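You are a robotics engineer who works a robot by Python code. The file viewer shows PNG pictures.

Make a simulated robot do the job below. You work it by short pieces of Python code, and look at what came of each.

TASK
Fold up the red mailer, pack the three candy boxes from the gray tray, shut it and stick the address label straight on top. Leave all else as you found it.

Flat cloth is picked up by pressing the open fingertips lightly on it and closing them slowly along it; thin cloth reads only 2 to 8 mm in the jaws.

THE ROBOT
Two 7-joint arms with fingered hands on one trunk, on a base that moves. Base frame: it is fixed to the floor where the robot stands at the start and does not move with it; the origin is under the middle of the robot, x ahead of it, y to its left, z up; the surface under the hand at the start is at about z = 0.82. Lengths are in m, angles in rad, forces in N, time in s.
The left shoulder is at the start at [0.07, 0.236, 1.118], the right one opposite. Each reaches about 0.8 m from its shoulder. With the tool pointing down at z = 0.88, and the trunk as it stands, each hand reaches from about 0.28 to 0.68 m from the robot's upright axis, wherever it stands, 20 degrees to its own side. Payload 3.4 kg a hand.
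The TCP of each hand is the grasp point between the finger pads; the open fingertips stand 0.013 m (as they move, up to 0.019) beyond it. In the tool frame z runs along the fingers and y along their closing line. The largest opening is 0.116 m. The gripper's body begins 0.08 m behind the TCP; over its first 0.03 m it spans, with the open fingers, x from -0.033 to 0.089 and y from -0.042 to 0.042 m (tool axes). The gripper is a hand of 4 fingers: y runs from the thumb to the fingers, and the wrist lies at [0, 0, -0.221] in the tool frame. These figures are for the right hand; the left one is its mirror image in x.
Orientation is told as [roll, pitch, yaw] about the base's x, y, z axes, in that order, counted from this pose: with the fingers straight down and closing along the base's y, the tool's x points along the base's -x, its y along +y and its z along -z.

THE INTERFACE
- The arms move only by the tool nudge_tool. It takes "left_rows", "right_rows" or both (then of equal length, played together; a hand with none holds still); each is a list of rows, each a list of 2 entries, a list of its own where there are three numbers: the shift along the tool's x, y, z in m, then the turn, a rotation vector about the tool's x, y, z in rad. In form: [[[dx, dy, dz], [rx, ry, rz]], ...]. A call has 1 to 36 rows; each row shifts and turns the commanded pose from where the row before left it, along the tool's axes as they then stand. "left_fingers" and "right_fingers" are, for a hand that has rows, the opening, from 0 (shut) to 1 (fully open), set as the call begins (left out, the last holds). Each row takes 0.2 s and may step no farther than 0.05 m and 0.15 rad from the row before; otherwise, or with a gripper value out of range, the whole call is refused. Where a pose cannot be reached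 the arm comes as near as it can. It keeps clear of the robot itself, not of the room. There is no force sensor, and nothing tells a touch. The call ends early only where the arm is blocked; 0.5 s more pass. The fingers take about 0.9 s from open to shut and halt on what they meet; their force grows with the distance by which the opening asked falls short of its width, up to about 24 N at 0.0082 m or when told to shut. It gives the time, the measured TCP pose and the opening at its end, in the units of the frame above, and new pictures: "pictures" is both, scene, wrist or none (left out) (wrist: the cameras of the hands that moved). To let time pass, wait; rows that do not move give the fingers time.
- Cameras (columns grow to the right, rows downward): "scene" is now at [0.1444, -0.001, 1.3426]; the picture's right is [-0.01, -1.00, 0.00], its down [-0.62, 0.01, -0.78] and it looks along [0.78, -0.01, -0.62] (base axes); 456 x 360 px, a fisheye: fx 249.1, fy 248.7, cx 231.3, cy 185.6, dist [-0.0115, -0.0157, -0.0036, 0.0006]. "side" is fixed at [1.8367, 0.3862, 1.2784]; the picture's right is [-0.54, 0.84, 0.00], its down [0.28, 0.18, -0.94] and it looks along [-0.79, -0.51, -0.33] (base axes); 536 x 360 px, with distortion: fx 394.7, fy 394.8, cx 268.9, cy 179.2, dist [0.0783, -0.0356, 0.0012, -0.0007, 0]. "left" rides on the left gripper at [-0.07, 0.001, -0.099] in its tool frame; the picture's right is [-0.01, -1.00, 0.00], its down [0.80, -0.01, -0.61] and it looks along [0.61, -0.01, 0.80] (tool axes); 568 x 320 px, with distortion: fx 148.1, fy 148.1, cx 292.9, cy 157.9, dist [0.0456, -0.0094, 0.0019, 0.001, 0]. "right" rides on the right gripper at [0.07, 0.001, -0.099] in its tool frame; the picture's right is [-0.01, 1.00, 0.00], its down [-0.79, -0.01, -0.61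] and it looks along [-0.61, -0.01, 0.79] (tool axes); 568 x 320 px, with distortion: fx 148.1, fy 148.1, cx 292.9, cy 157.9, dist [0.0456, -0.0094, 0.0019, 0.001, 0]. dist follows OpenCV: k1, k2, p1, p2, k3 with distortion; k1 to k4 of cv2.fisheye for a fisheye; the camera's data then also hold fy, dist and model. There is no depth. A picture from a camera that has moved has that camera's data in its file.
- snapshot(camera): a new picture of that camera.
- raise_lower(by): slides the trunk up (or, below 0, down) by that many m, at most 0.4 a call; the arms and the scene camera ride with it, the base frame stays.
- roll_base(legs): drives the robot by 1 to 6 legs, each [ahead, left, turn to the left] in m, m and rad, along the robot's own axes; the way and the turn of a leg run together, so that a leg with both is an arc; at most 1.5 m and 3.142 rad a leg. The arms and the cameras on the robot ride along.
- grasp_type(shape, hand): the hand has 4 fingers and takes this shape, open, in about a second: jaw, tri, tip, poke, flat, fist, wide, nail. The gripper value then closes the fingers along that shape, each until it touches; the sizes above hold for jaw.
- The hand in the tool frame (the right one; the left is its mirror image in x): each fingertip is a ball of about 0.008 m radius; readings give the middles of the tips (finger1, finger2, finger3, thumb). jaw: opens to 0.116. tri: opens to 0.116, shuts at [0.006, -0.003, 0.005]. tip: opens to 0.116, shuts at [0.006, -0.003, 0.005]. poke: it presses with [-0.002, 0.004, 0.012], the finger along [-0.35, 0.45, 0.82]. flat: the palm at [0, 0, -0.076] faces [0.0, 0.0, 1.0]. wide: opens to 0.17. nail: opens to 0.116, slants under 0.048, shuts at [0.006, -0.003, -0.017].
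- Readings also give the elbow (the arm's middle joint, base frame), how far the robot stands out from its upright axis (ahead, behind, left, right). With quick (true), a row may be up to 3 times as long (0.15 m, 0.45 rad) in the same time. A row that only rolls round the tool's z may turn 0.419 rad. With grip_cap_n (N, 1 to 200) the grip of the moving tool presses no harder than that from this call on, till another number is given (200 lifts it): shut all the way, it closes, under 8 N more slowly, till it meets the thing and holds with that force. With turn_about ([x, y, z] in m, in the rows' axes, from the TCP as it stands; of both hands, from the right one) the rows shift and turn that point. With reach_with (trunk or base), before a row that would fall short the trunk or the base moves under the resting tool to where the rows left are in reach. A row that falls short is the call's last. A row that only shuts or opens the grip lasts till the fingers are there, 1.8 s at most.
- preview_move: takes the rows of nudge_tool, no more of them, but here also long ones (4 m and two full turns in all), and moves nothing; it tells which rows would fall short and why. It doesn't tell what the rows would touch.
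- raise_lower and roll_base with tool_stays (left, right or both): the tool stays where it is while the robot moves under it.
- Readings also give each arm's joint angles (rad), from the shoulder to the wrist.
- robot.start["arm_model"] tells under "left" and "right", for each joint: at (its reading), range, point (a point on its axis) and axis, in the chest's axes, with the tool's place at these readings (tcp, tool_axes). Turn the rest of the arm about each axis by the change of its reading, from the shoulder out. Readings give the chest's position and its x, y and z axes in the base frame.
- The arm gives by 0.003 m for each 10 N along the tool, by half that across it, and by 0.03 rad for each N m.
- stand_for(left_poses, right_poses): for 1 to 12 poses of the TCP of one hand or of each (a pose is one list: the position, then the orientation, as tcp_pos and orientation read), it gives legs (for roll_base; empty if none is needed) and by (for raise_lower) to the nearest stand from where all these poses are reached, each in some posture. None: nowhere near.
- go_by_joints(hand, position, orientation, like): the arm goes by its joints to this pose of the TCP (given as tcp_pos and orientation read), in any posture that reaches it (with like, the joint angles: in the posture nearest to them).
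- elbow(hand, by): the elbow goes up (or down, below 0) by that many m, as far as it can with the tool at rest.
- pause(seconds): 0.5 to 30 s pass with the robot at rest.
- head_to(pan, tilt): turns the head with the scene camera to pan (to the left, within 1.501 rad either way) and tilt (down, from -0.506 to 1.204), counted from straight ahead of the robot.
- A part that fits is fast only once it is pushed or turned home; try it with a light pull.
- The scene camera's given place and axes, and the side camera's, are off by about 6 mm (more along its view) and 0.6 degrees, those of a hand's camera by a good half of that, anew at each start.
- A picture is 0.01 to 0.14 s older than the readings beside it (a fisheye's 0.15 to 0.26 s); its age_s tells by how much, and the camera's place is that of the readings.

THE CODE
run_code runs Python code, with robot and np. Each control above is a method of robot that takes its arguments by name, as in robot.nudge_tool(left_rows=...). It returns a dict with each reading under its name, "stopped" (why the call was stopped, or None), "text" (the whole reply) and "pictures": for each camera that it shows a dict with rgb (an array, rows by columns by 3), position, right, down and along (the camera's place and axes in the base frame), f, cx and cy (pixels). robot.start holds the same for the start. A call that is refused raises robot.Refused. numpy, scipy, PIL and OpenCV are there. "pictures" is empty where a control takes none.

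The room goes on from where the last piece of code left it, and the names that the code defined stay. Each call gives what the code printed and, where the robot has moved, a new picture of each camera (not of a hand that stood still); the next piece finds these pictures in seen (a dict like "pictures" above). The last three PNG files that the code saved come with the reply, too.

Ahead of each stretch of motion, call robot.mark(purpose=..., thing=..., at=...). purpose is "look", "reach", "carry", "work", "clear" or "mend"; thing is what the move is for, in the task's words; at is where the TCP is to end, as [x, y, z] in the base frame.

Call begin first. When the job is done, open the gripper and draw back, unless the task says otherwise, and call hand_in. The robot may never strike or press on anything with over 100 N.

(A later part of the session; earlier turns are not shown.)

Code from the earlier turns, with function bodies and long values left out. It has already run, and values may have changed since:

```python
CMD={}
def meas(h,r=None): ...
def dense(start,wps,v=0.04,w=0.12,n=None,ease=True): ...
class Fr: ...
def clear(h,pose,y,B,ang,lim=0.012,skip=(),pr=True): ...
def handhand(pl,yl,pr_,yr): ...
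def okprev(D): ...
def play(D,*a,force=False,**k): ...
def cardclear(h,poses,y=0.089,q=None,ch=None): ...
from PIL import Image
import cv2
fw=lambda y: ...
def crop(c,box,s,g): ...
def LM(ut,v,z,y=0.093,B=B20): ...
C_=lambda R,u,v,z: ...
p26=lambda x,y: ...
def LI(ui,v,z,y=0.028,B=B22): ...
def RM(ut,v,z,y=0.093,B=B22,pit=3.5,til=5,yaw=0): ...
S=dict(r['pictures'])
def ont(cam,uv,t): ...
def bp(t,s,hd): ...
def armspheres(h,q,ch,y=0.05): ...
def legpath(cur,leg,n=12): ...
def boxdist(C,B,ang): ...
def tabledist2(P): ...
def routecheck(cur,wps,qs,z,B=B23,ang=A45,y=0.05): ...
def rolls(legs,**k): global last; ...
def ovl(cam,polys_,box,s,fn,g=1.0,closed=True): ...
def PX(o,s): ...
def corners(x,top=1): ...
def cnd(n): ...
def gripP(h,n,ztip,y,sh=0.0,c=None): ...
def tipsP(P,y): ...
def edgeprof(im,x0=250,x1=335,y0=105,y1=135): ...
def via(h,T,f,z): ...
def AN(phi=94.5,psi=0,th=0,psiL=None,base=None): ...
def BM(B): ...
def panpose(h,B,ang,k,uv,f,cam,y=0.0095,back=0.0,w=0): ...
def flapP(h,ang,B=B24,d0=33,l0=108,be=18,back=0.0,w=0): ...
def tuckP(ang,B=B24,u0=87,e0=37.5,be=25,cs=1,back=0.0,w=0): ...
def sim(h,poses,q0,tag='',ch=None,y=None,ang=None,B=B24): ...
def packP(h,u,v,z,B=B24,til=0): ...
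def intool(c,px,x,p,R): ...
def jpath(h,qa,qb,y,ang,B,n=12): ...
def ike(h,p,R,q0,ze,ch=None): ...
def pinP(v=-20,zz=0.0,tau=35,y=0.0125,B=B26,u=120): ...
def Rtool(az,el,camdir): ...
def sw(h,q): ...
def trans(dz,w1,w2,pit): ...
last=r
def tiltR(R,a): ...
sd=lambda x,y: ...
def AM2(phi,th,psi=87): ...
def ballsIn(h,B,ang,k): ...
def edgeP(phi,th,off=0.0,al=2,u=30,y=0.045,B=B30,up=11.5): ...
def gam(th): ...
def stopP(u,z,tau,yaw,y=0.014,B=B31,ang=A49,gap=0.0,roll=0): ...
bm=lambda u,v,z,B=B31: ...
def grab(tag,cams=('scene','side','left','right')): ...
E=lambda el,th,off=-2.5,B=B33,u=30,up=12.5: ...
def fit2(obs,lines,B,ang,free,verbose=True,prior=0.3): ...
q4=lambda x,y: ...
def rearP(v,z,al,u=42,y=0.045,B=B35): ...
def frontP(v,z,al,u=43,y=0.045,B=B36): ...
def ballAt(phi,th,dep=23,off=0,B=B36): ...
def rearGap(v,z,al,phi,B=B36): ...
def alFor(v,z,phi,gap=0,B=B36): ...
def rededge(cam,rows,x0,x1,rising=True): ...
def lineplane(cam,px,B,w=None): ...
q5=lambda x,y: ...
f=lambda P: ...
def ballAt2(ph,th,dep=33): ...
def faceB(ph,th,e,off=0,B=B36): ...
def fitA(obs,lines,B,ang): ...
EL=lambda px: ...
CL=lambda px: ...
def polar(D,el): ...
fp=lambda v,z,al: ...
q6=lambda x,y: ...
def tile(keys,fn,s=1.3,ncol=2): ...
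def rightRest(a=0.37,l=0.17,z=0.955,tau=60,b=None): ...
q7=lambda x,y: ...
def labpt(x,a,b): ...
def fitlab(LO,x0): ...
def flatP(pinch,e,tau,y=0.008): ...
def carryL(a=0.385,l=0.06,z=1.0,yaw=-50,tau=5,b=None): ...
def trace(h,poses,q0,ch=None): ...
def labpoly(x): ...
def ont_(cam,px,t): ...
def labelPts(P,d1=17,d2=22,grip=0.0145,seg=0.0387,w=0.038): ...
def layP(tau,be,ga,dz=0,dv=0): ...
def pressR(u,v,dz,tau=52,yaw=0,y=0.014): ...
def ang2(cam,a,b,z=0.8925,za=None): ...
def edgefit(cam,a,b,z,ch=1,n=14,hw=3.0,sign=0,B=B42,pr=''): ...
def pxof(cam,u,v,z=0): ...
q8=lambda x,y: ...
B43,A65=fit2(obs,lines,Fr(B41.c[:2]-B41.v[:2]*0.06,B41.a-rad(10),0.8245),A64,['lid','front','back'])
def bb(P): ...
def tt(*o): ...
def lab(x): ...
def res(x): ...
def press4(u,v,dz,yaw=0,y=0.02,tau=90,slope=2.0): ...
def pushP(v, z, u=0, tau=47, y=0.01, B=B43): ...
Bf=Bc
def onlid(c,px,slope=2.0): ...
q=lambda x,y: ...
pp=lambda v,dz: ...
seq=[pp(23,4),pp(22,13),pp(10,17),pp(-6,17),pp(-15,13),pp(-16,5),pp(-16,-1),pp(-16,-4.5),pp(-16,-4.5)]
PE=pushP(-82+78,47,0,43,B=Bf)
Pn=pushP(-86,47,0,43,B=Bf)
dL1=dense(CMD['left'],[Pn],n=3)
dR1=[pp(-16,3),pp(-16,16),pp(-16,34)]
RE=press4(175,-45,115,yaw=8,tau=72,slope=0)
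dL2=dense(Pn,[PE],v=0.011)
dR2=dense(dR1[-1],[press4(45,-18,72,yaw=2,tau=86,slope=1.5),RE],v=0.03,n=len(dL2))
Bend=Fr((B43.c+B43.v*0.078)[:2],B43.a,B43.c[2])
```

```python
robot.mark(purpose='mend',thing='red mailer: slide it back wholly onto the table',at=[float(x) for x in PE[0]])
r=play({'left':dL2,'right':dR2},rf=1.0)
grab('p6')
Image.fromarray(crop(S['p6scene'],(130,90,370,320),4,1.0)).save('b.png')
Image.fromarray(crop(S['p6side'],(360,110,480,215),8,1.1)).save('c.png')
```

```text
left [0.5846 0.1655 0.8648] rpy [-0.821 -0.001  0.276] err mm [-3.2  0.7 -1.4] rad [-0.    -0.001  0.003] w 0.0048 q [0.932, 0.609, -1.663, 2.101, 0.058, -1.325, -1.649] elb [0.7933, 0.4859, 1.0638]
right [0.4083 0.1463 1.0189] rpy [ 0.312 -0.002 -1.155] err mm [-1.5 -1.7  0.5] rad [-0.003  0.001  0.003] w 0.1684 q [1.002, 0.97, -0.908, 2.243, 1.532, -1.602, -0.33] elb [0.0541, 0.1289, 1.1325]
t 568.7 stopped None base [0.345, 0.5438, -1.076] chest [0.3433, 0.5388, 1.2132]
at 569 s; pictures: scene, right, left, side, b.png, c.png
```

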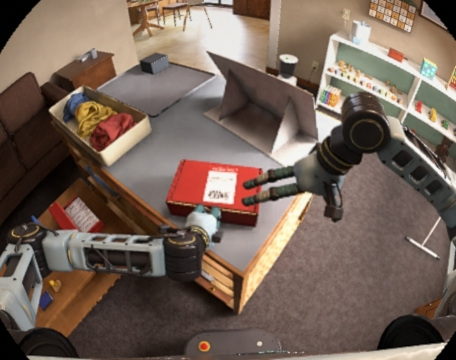

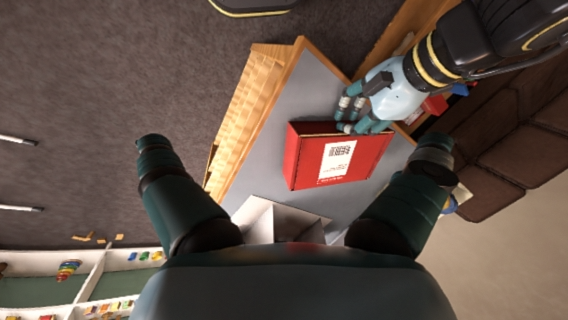

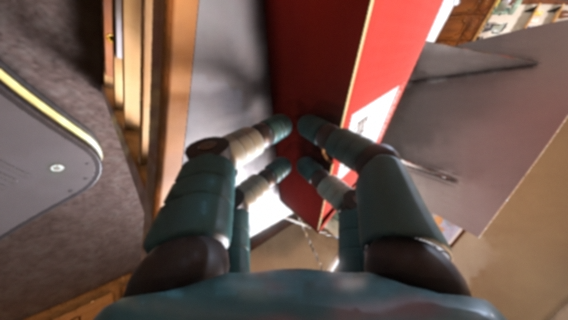

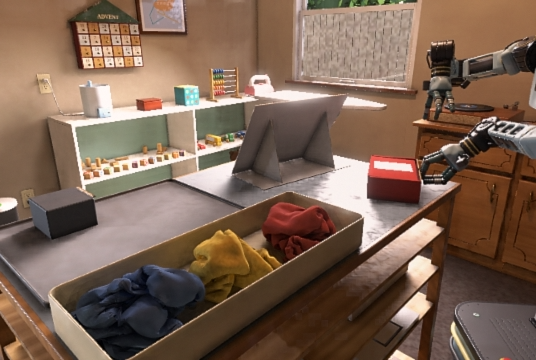

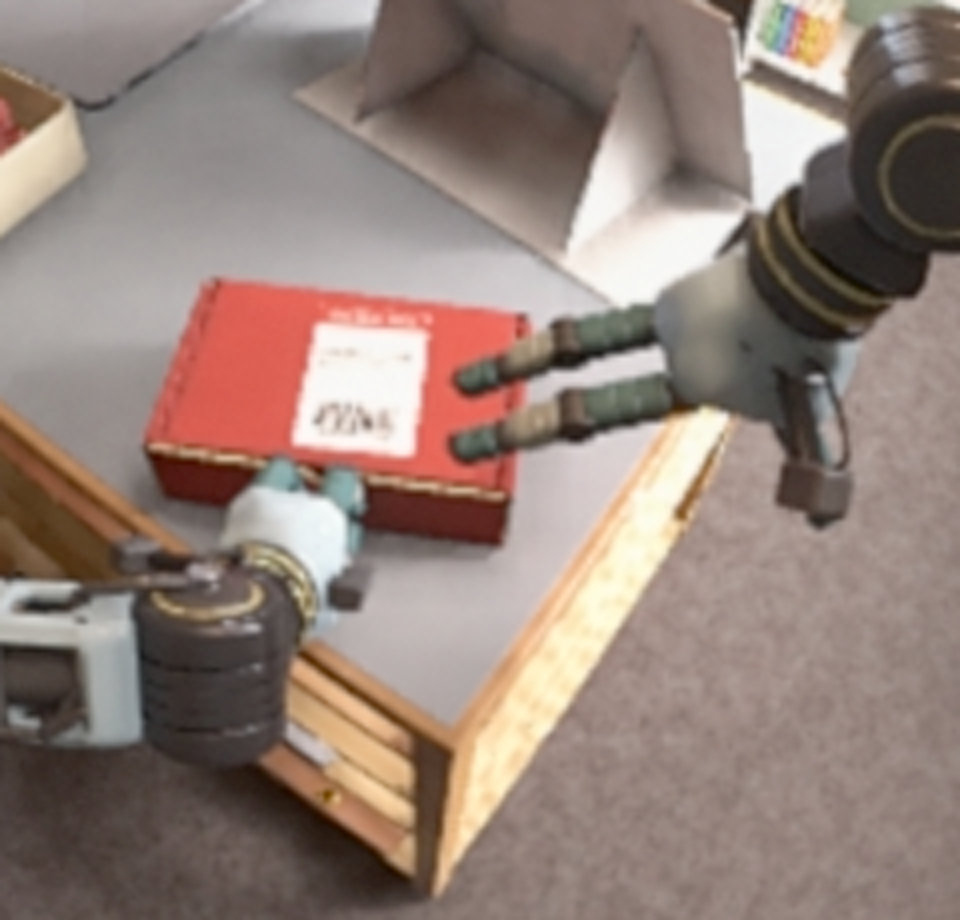

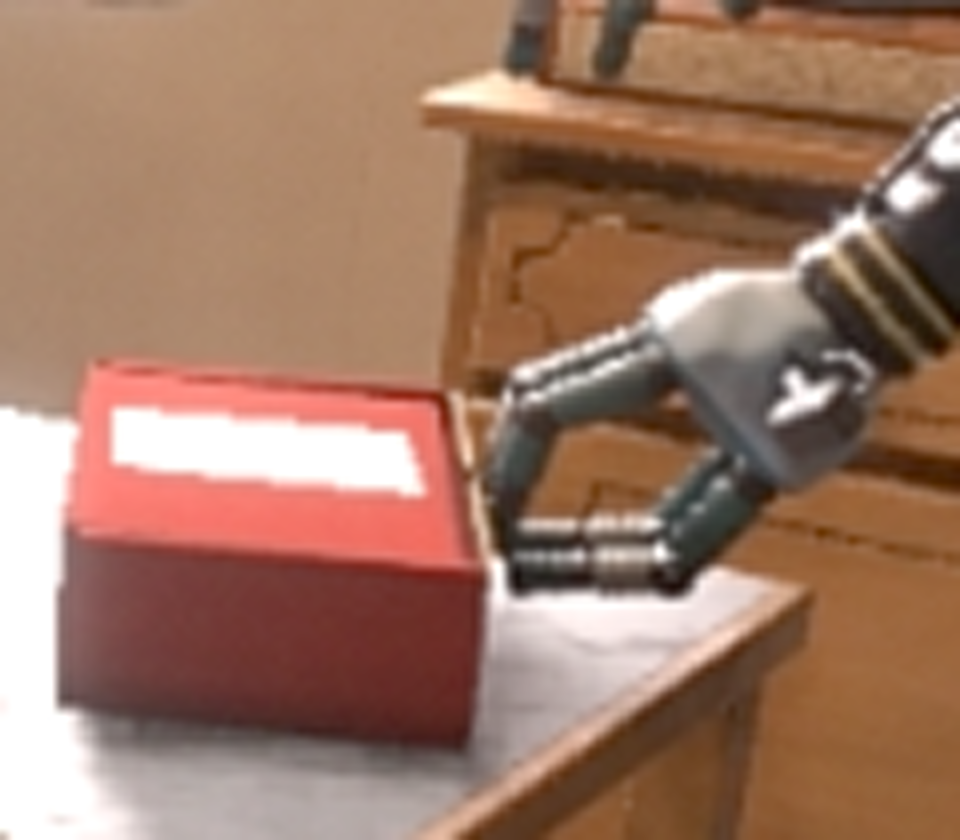

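```python
Q1=pushP(-30,56,0,43,B=Bf); Q2=pushP(-56,105,-8,46,B=Bf); Q3=pushP(-92,185,-50,54,B=Bf)
d1=dense(CMD['left'],[Q1,Q2],v=0.022,ease=False); d2=dense(Q2,[Q3],v=0.025)
print(len(d1),len(d2),okprev({'left':d1+d2})); trace('left',d1+d2,np.array(last['left_joint angles']))
for p_ in d1: clear('left',p_,0.010,Bend,A65,lim=0.02)
for y in (0.04,0.065,0.089): clear('left',Q2,y,Bend,A65,lim=0.04)
print([handhand(a,0.089,CMD['right'],0.089)[0] for a in d2])
```

```text
left hand would fall short: row 7, 8, 9 (row 7: joint 4 at its end (1 is at the shoulder); short by 0.02 m and 0.017 rad; the last pose is in reach with the trunk moved by 0.1 m; with reach_with the robot looks for a place from which the rows are in reach)
left fingertips at the last pose, as now bent (base frame): [[0.627, 0.274, 0.997], [0.59, 0.264, 0.997], [0.595, 0.248, 1.008], [0.63, 0.258, 1.009]]
4 5 False
   end q [ 0.92  0.74 -1.08  2.51  0.72 -1.82 -1.94] min|q6| 1.38 maxstep 0.18 max q4 2.51 err 0.0242 rows 9
   left 
   left 
   left 
   left 
   left 
   left 
   left 
[0.076, 0.082, 0.091, 0.102, 0.108]
at 569 s; pictures: scene, side
```

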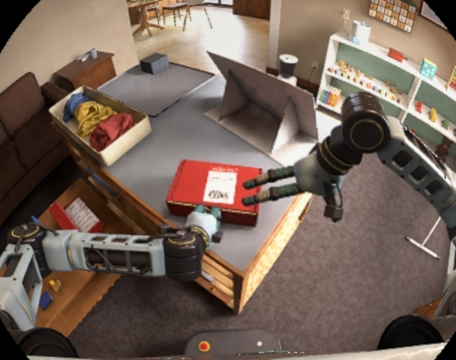

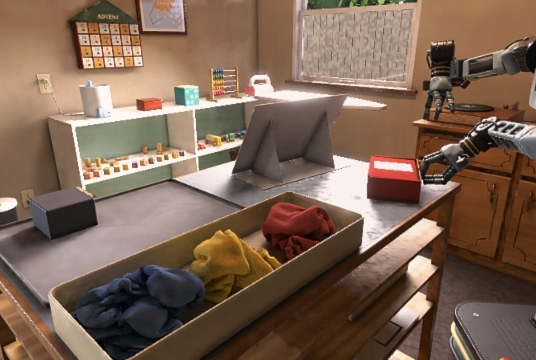

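```python
for cand in ((-80,165,-110,62),(-75,160,-130,66),(-70,170,-140,70)):
    Q3=pushP(*cand,B=Bf); Q2=pushP(-56,105,-18,48,B=Bf)
    d1=dense(CMD['left'],[Q1,Q2],v=0.022,ease=False); d2=dense(Q2,[Q3],v=0.025)
    ok=okprev({'left':d1+d2}); print(cand,len(d1),len(d2),ok,np.round(Q3[0],3)); trace('left',d1+d2,np.array(last['left_joint angles']))
    if ok: break
for p_ in [Q2]+d2: clear('left',p_,0.089,Bend,A65,lim=0.07)
print([handhand(a,0.089,CMD['right'],0.089)[0] for a in d2])
```

```text
(-80, 165, -110, 62) 4 6 True [0.673 0.269 0.987]
   end q [ 1.14  1.14 -1.26  2.51  0.97 -1.45 -2.02] min|q6| 1.38 maxstep 0.15 max q4 2.51 err 0.0018 rows 10
   left table: tipb+ 64
   left 
   left 
   left 
   left 
   left 
   left 
[0.089, 0.104, 0.12, 0.137, 0.156, 0.166]
at 569 s; pictures: scene, side
```

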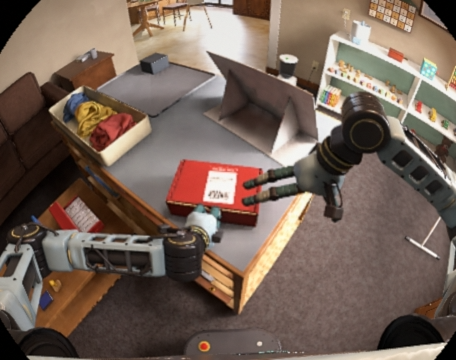

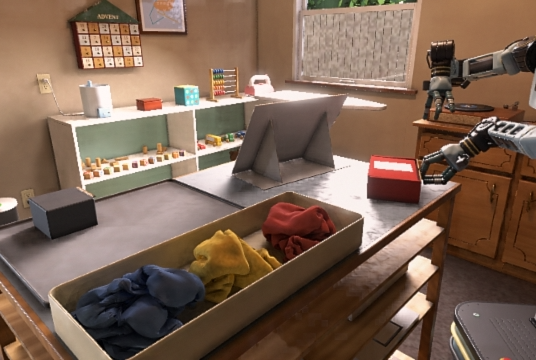

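```python
Q3=pushP(-72,155,-125,64,B=Bf)
d1=dense(CMD['left'],[Q1,Q2],v=0.022,ease=False); d2=dense(Q2,[Q3],v=0.025)
assert okprev({'left':d1+d2}); trace('left',d1+d2,np.array(last['left_joint angles']))
for p_ in d2: clear('left',p_,0.089,Bend,A65,lim=0.06)
robot.mark(purpose='clear',thing='red mailer',at=[float(x) for x in Q3[0]])
r=play({'left':d1}); r=play({'left':d2},lf=1.0)
grab('p7')
Image.fromarray(crop(S['p7scene'],(140,130,300,260),6,1.0)).save('a.png')
Image.fromarray(crop(S['p7side'],(350,130,460,215),9,1.1)).save('b.png')
Image.fromarray(crop(S['p7right'],(270,100,420,210),7,1.0)).save('c.png')
```

```text
end q [ 1.19  1.17 -1.32  2.46  1.01 -1.39 -2.07] min|q6| 1.38 maxstep 0.15 max q4 2.48 err 0.0000 rows 10
   left 
   left 
   left 
   left 
   left 
   left 
left [0.5892 0.2193 0.9236] rpy [-0.733  0.001  0.271] err mm [-1.8 -0.8 -1.4] rad [-0.     0.001 -0.002] w 0.0049 q [0.99, 0.75, -1.587, 2.405, 0.253, -1.501, -1.707] elb [0.8152, 0.5088, 1.0922]
t 570.1 stopped None base [0.345, 0.5438, -1.076] chest [0.3435, 0.5387, 1.2132]
left [0.6887 0.264  0.9777] rpy [-0.454  0.004  0.275] err mm [-0.7 -1.2 -0.1] rad [-0.001  0.004  0.002] w 0.1696 q [1.169, 1.157, -1.316, 2.459, 0.983, -1.396, -2.059] elb [0.8542, 0.5931, 1.1644]
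t 571.9 stopped None base [0.345, 0.5438, -1.076] chest [0.3438, 0.5388, 1.2132]
at 572 s; pictures: scene, left, side, a.png, b.png, c.png
```

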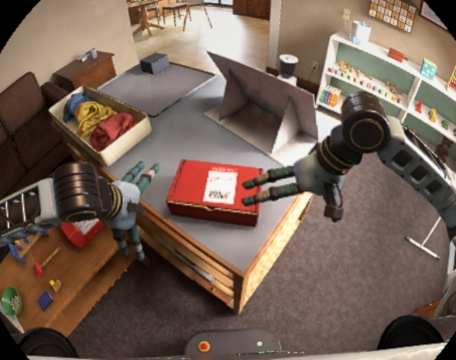

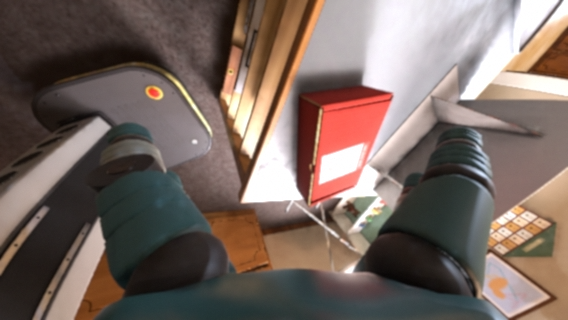

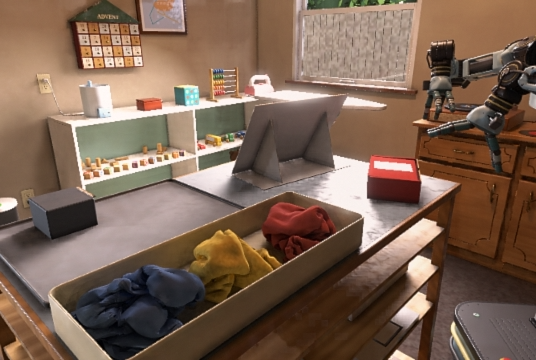

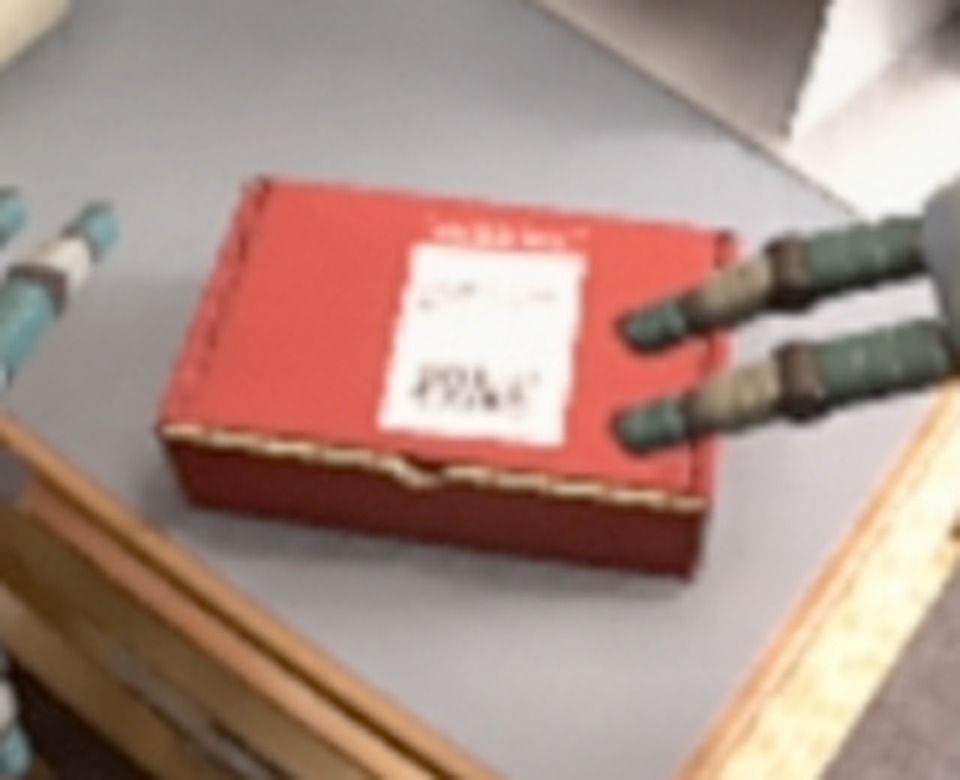

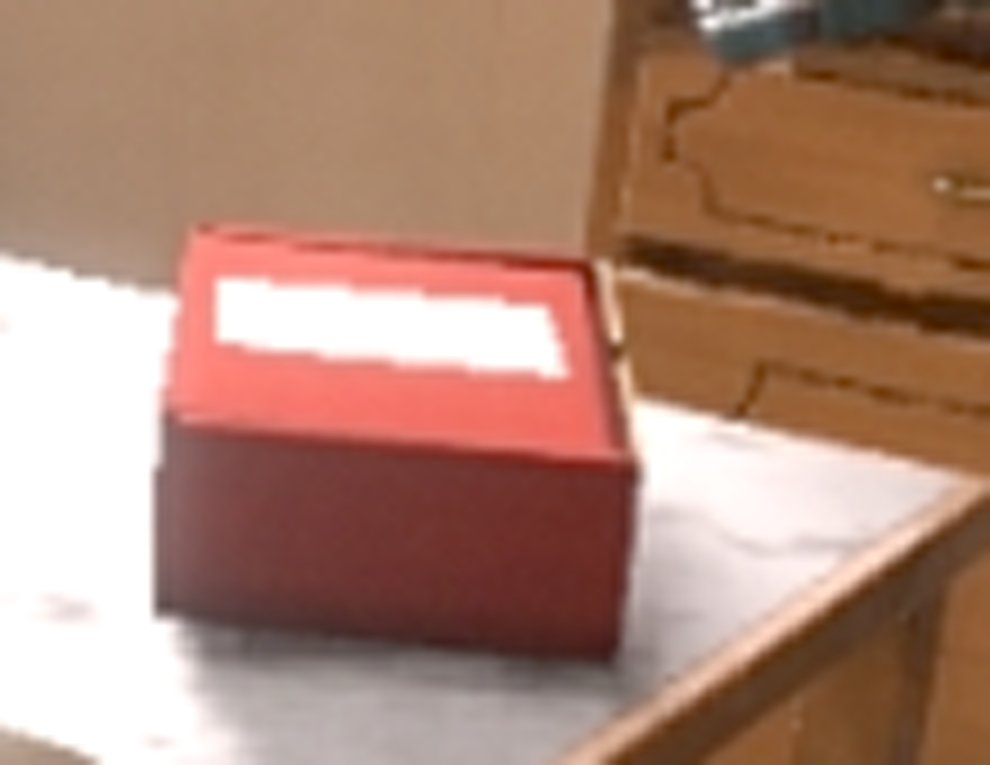

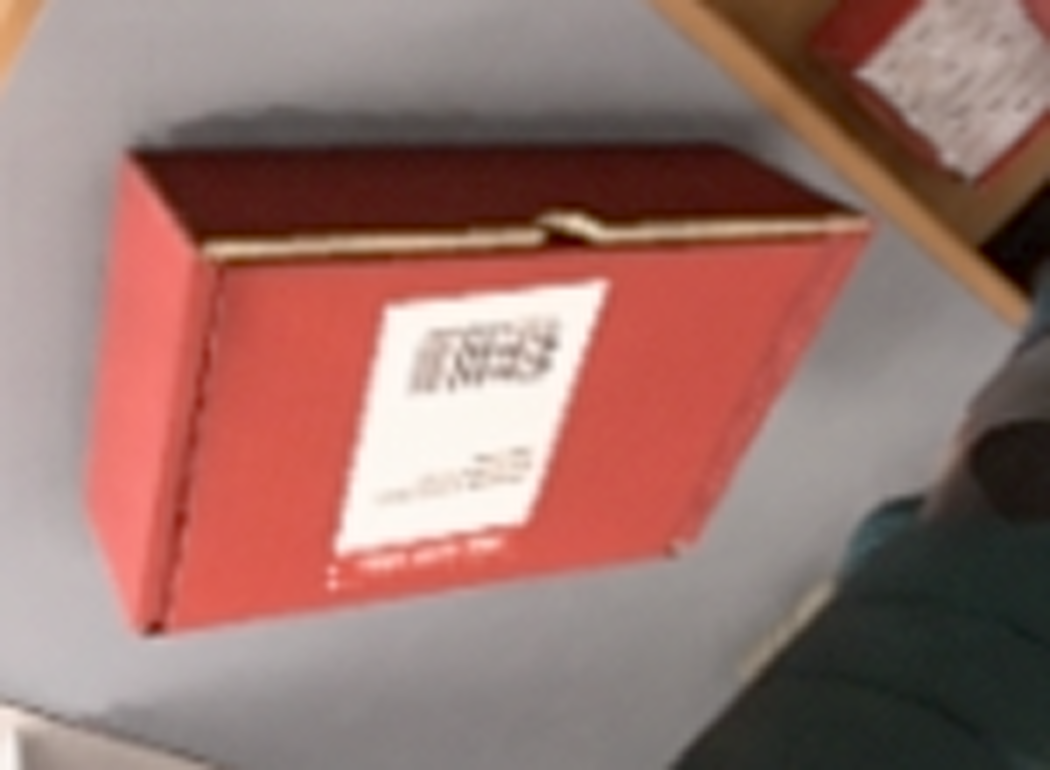

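```python
a=robot.start['pictures']['side']['rgb']; b=S['p7side']['rgb']
d=np.abs(cv2.GaussianBlur(a,(3,3),0).astype(int)-cv2.GaussianBlur(b,(3,3),0).astype(int)).max(2)
Image.fromarray(np.vstack([np.hstack([a,b]),np.hstack([np.repeat(np.clip(d*3,0,255).astype(np.uint8)[...,None],3,2),np.zeros_like(a)])])).resize((1608,1080)).save('a.png')
print('hand gaps to the box, mm:'); 
for h in ('left','right'): clear(h,meas(h),0.089,Bend,A65,lim=0.16,skip=('table',))
```

```text
hand gaps to the box, mm:
   left front: tipb- 124, tipc- 127, distb- 129, distc- 132 | lid: tipb- 128, tipc- 132, distb- 133, distc- 137 | tuck: tipb- 128, distb- 133, tipc- 133, distc- 138 | eFL: tipb- 128, tipc- 130, distb- 133, distc- 135 | dL: tipb- 129, tipc- 133, distb- 134, distc- 138 | oL: tipb- 125, tipc- 126, distb- 130, distc- 131 | sL: tipb- 125, tipc- 127, distb- 130, distc- 132 | iL: tipb- 125, tipc- 128, distb- 130, distc- 133
   right front: tipb+ 159
at 572 s; pictures: a.png
```

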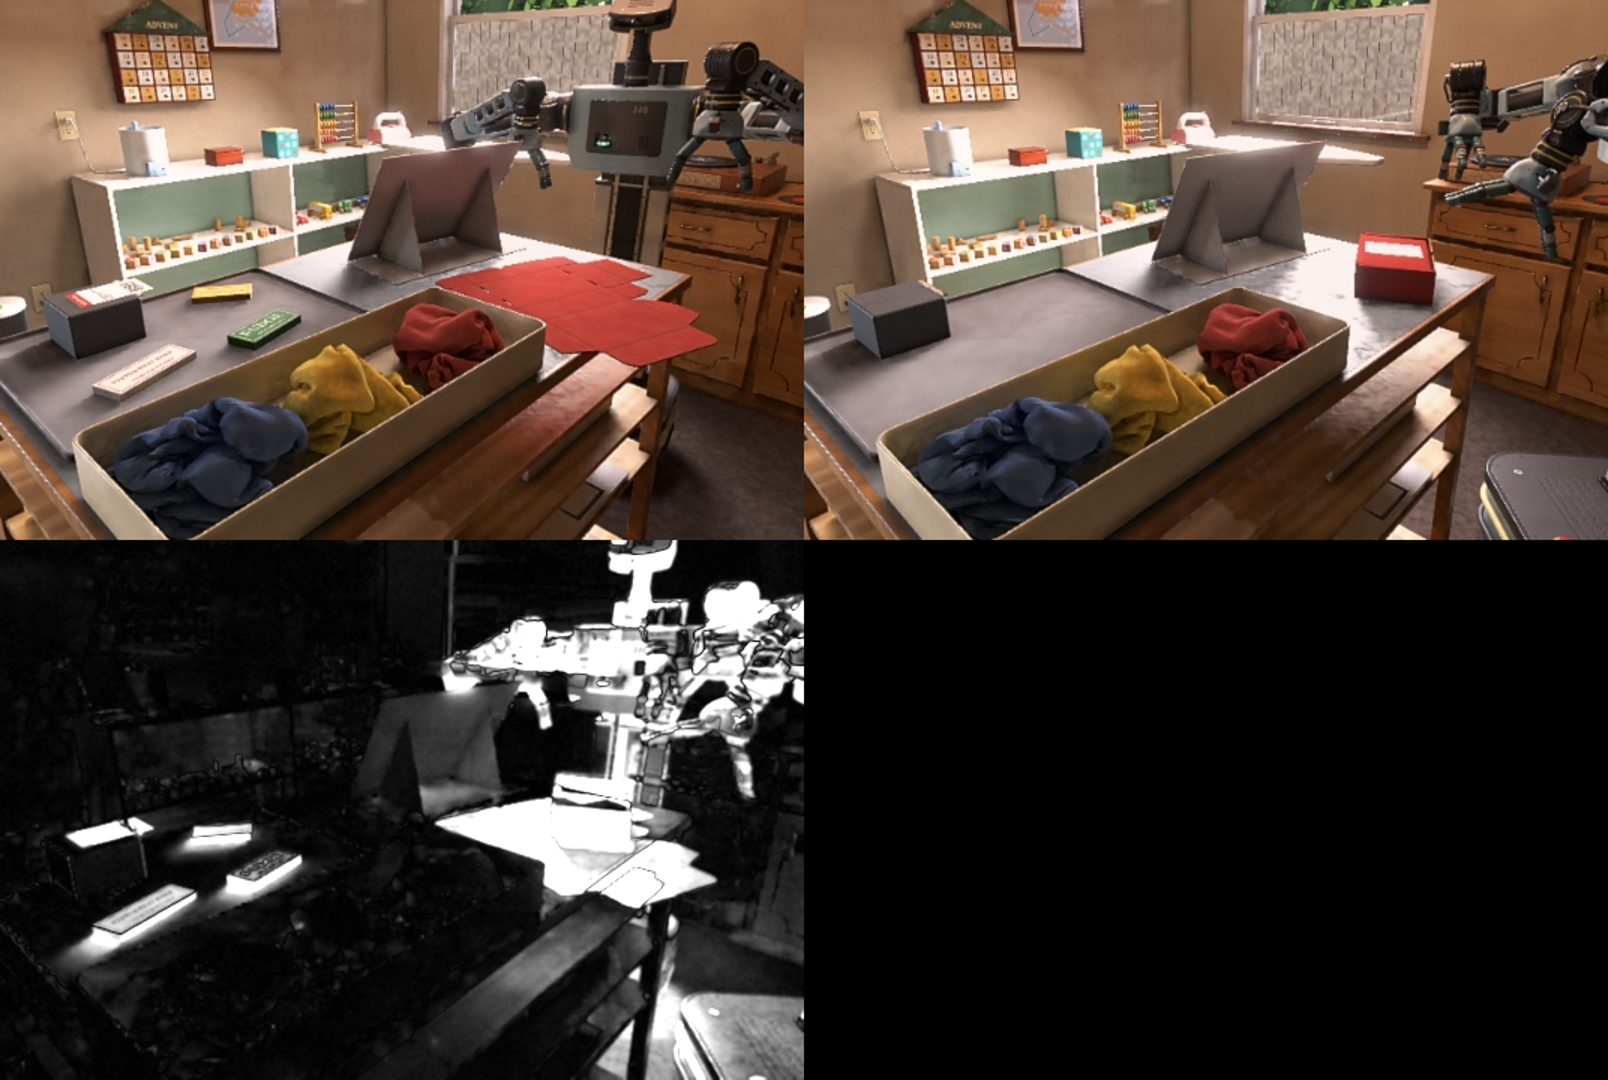

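Request:
hand_in()

```text
Handed in.
```

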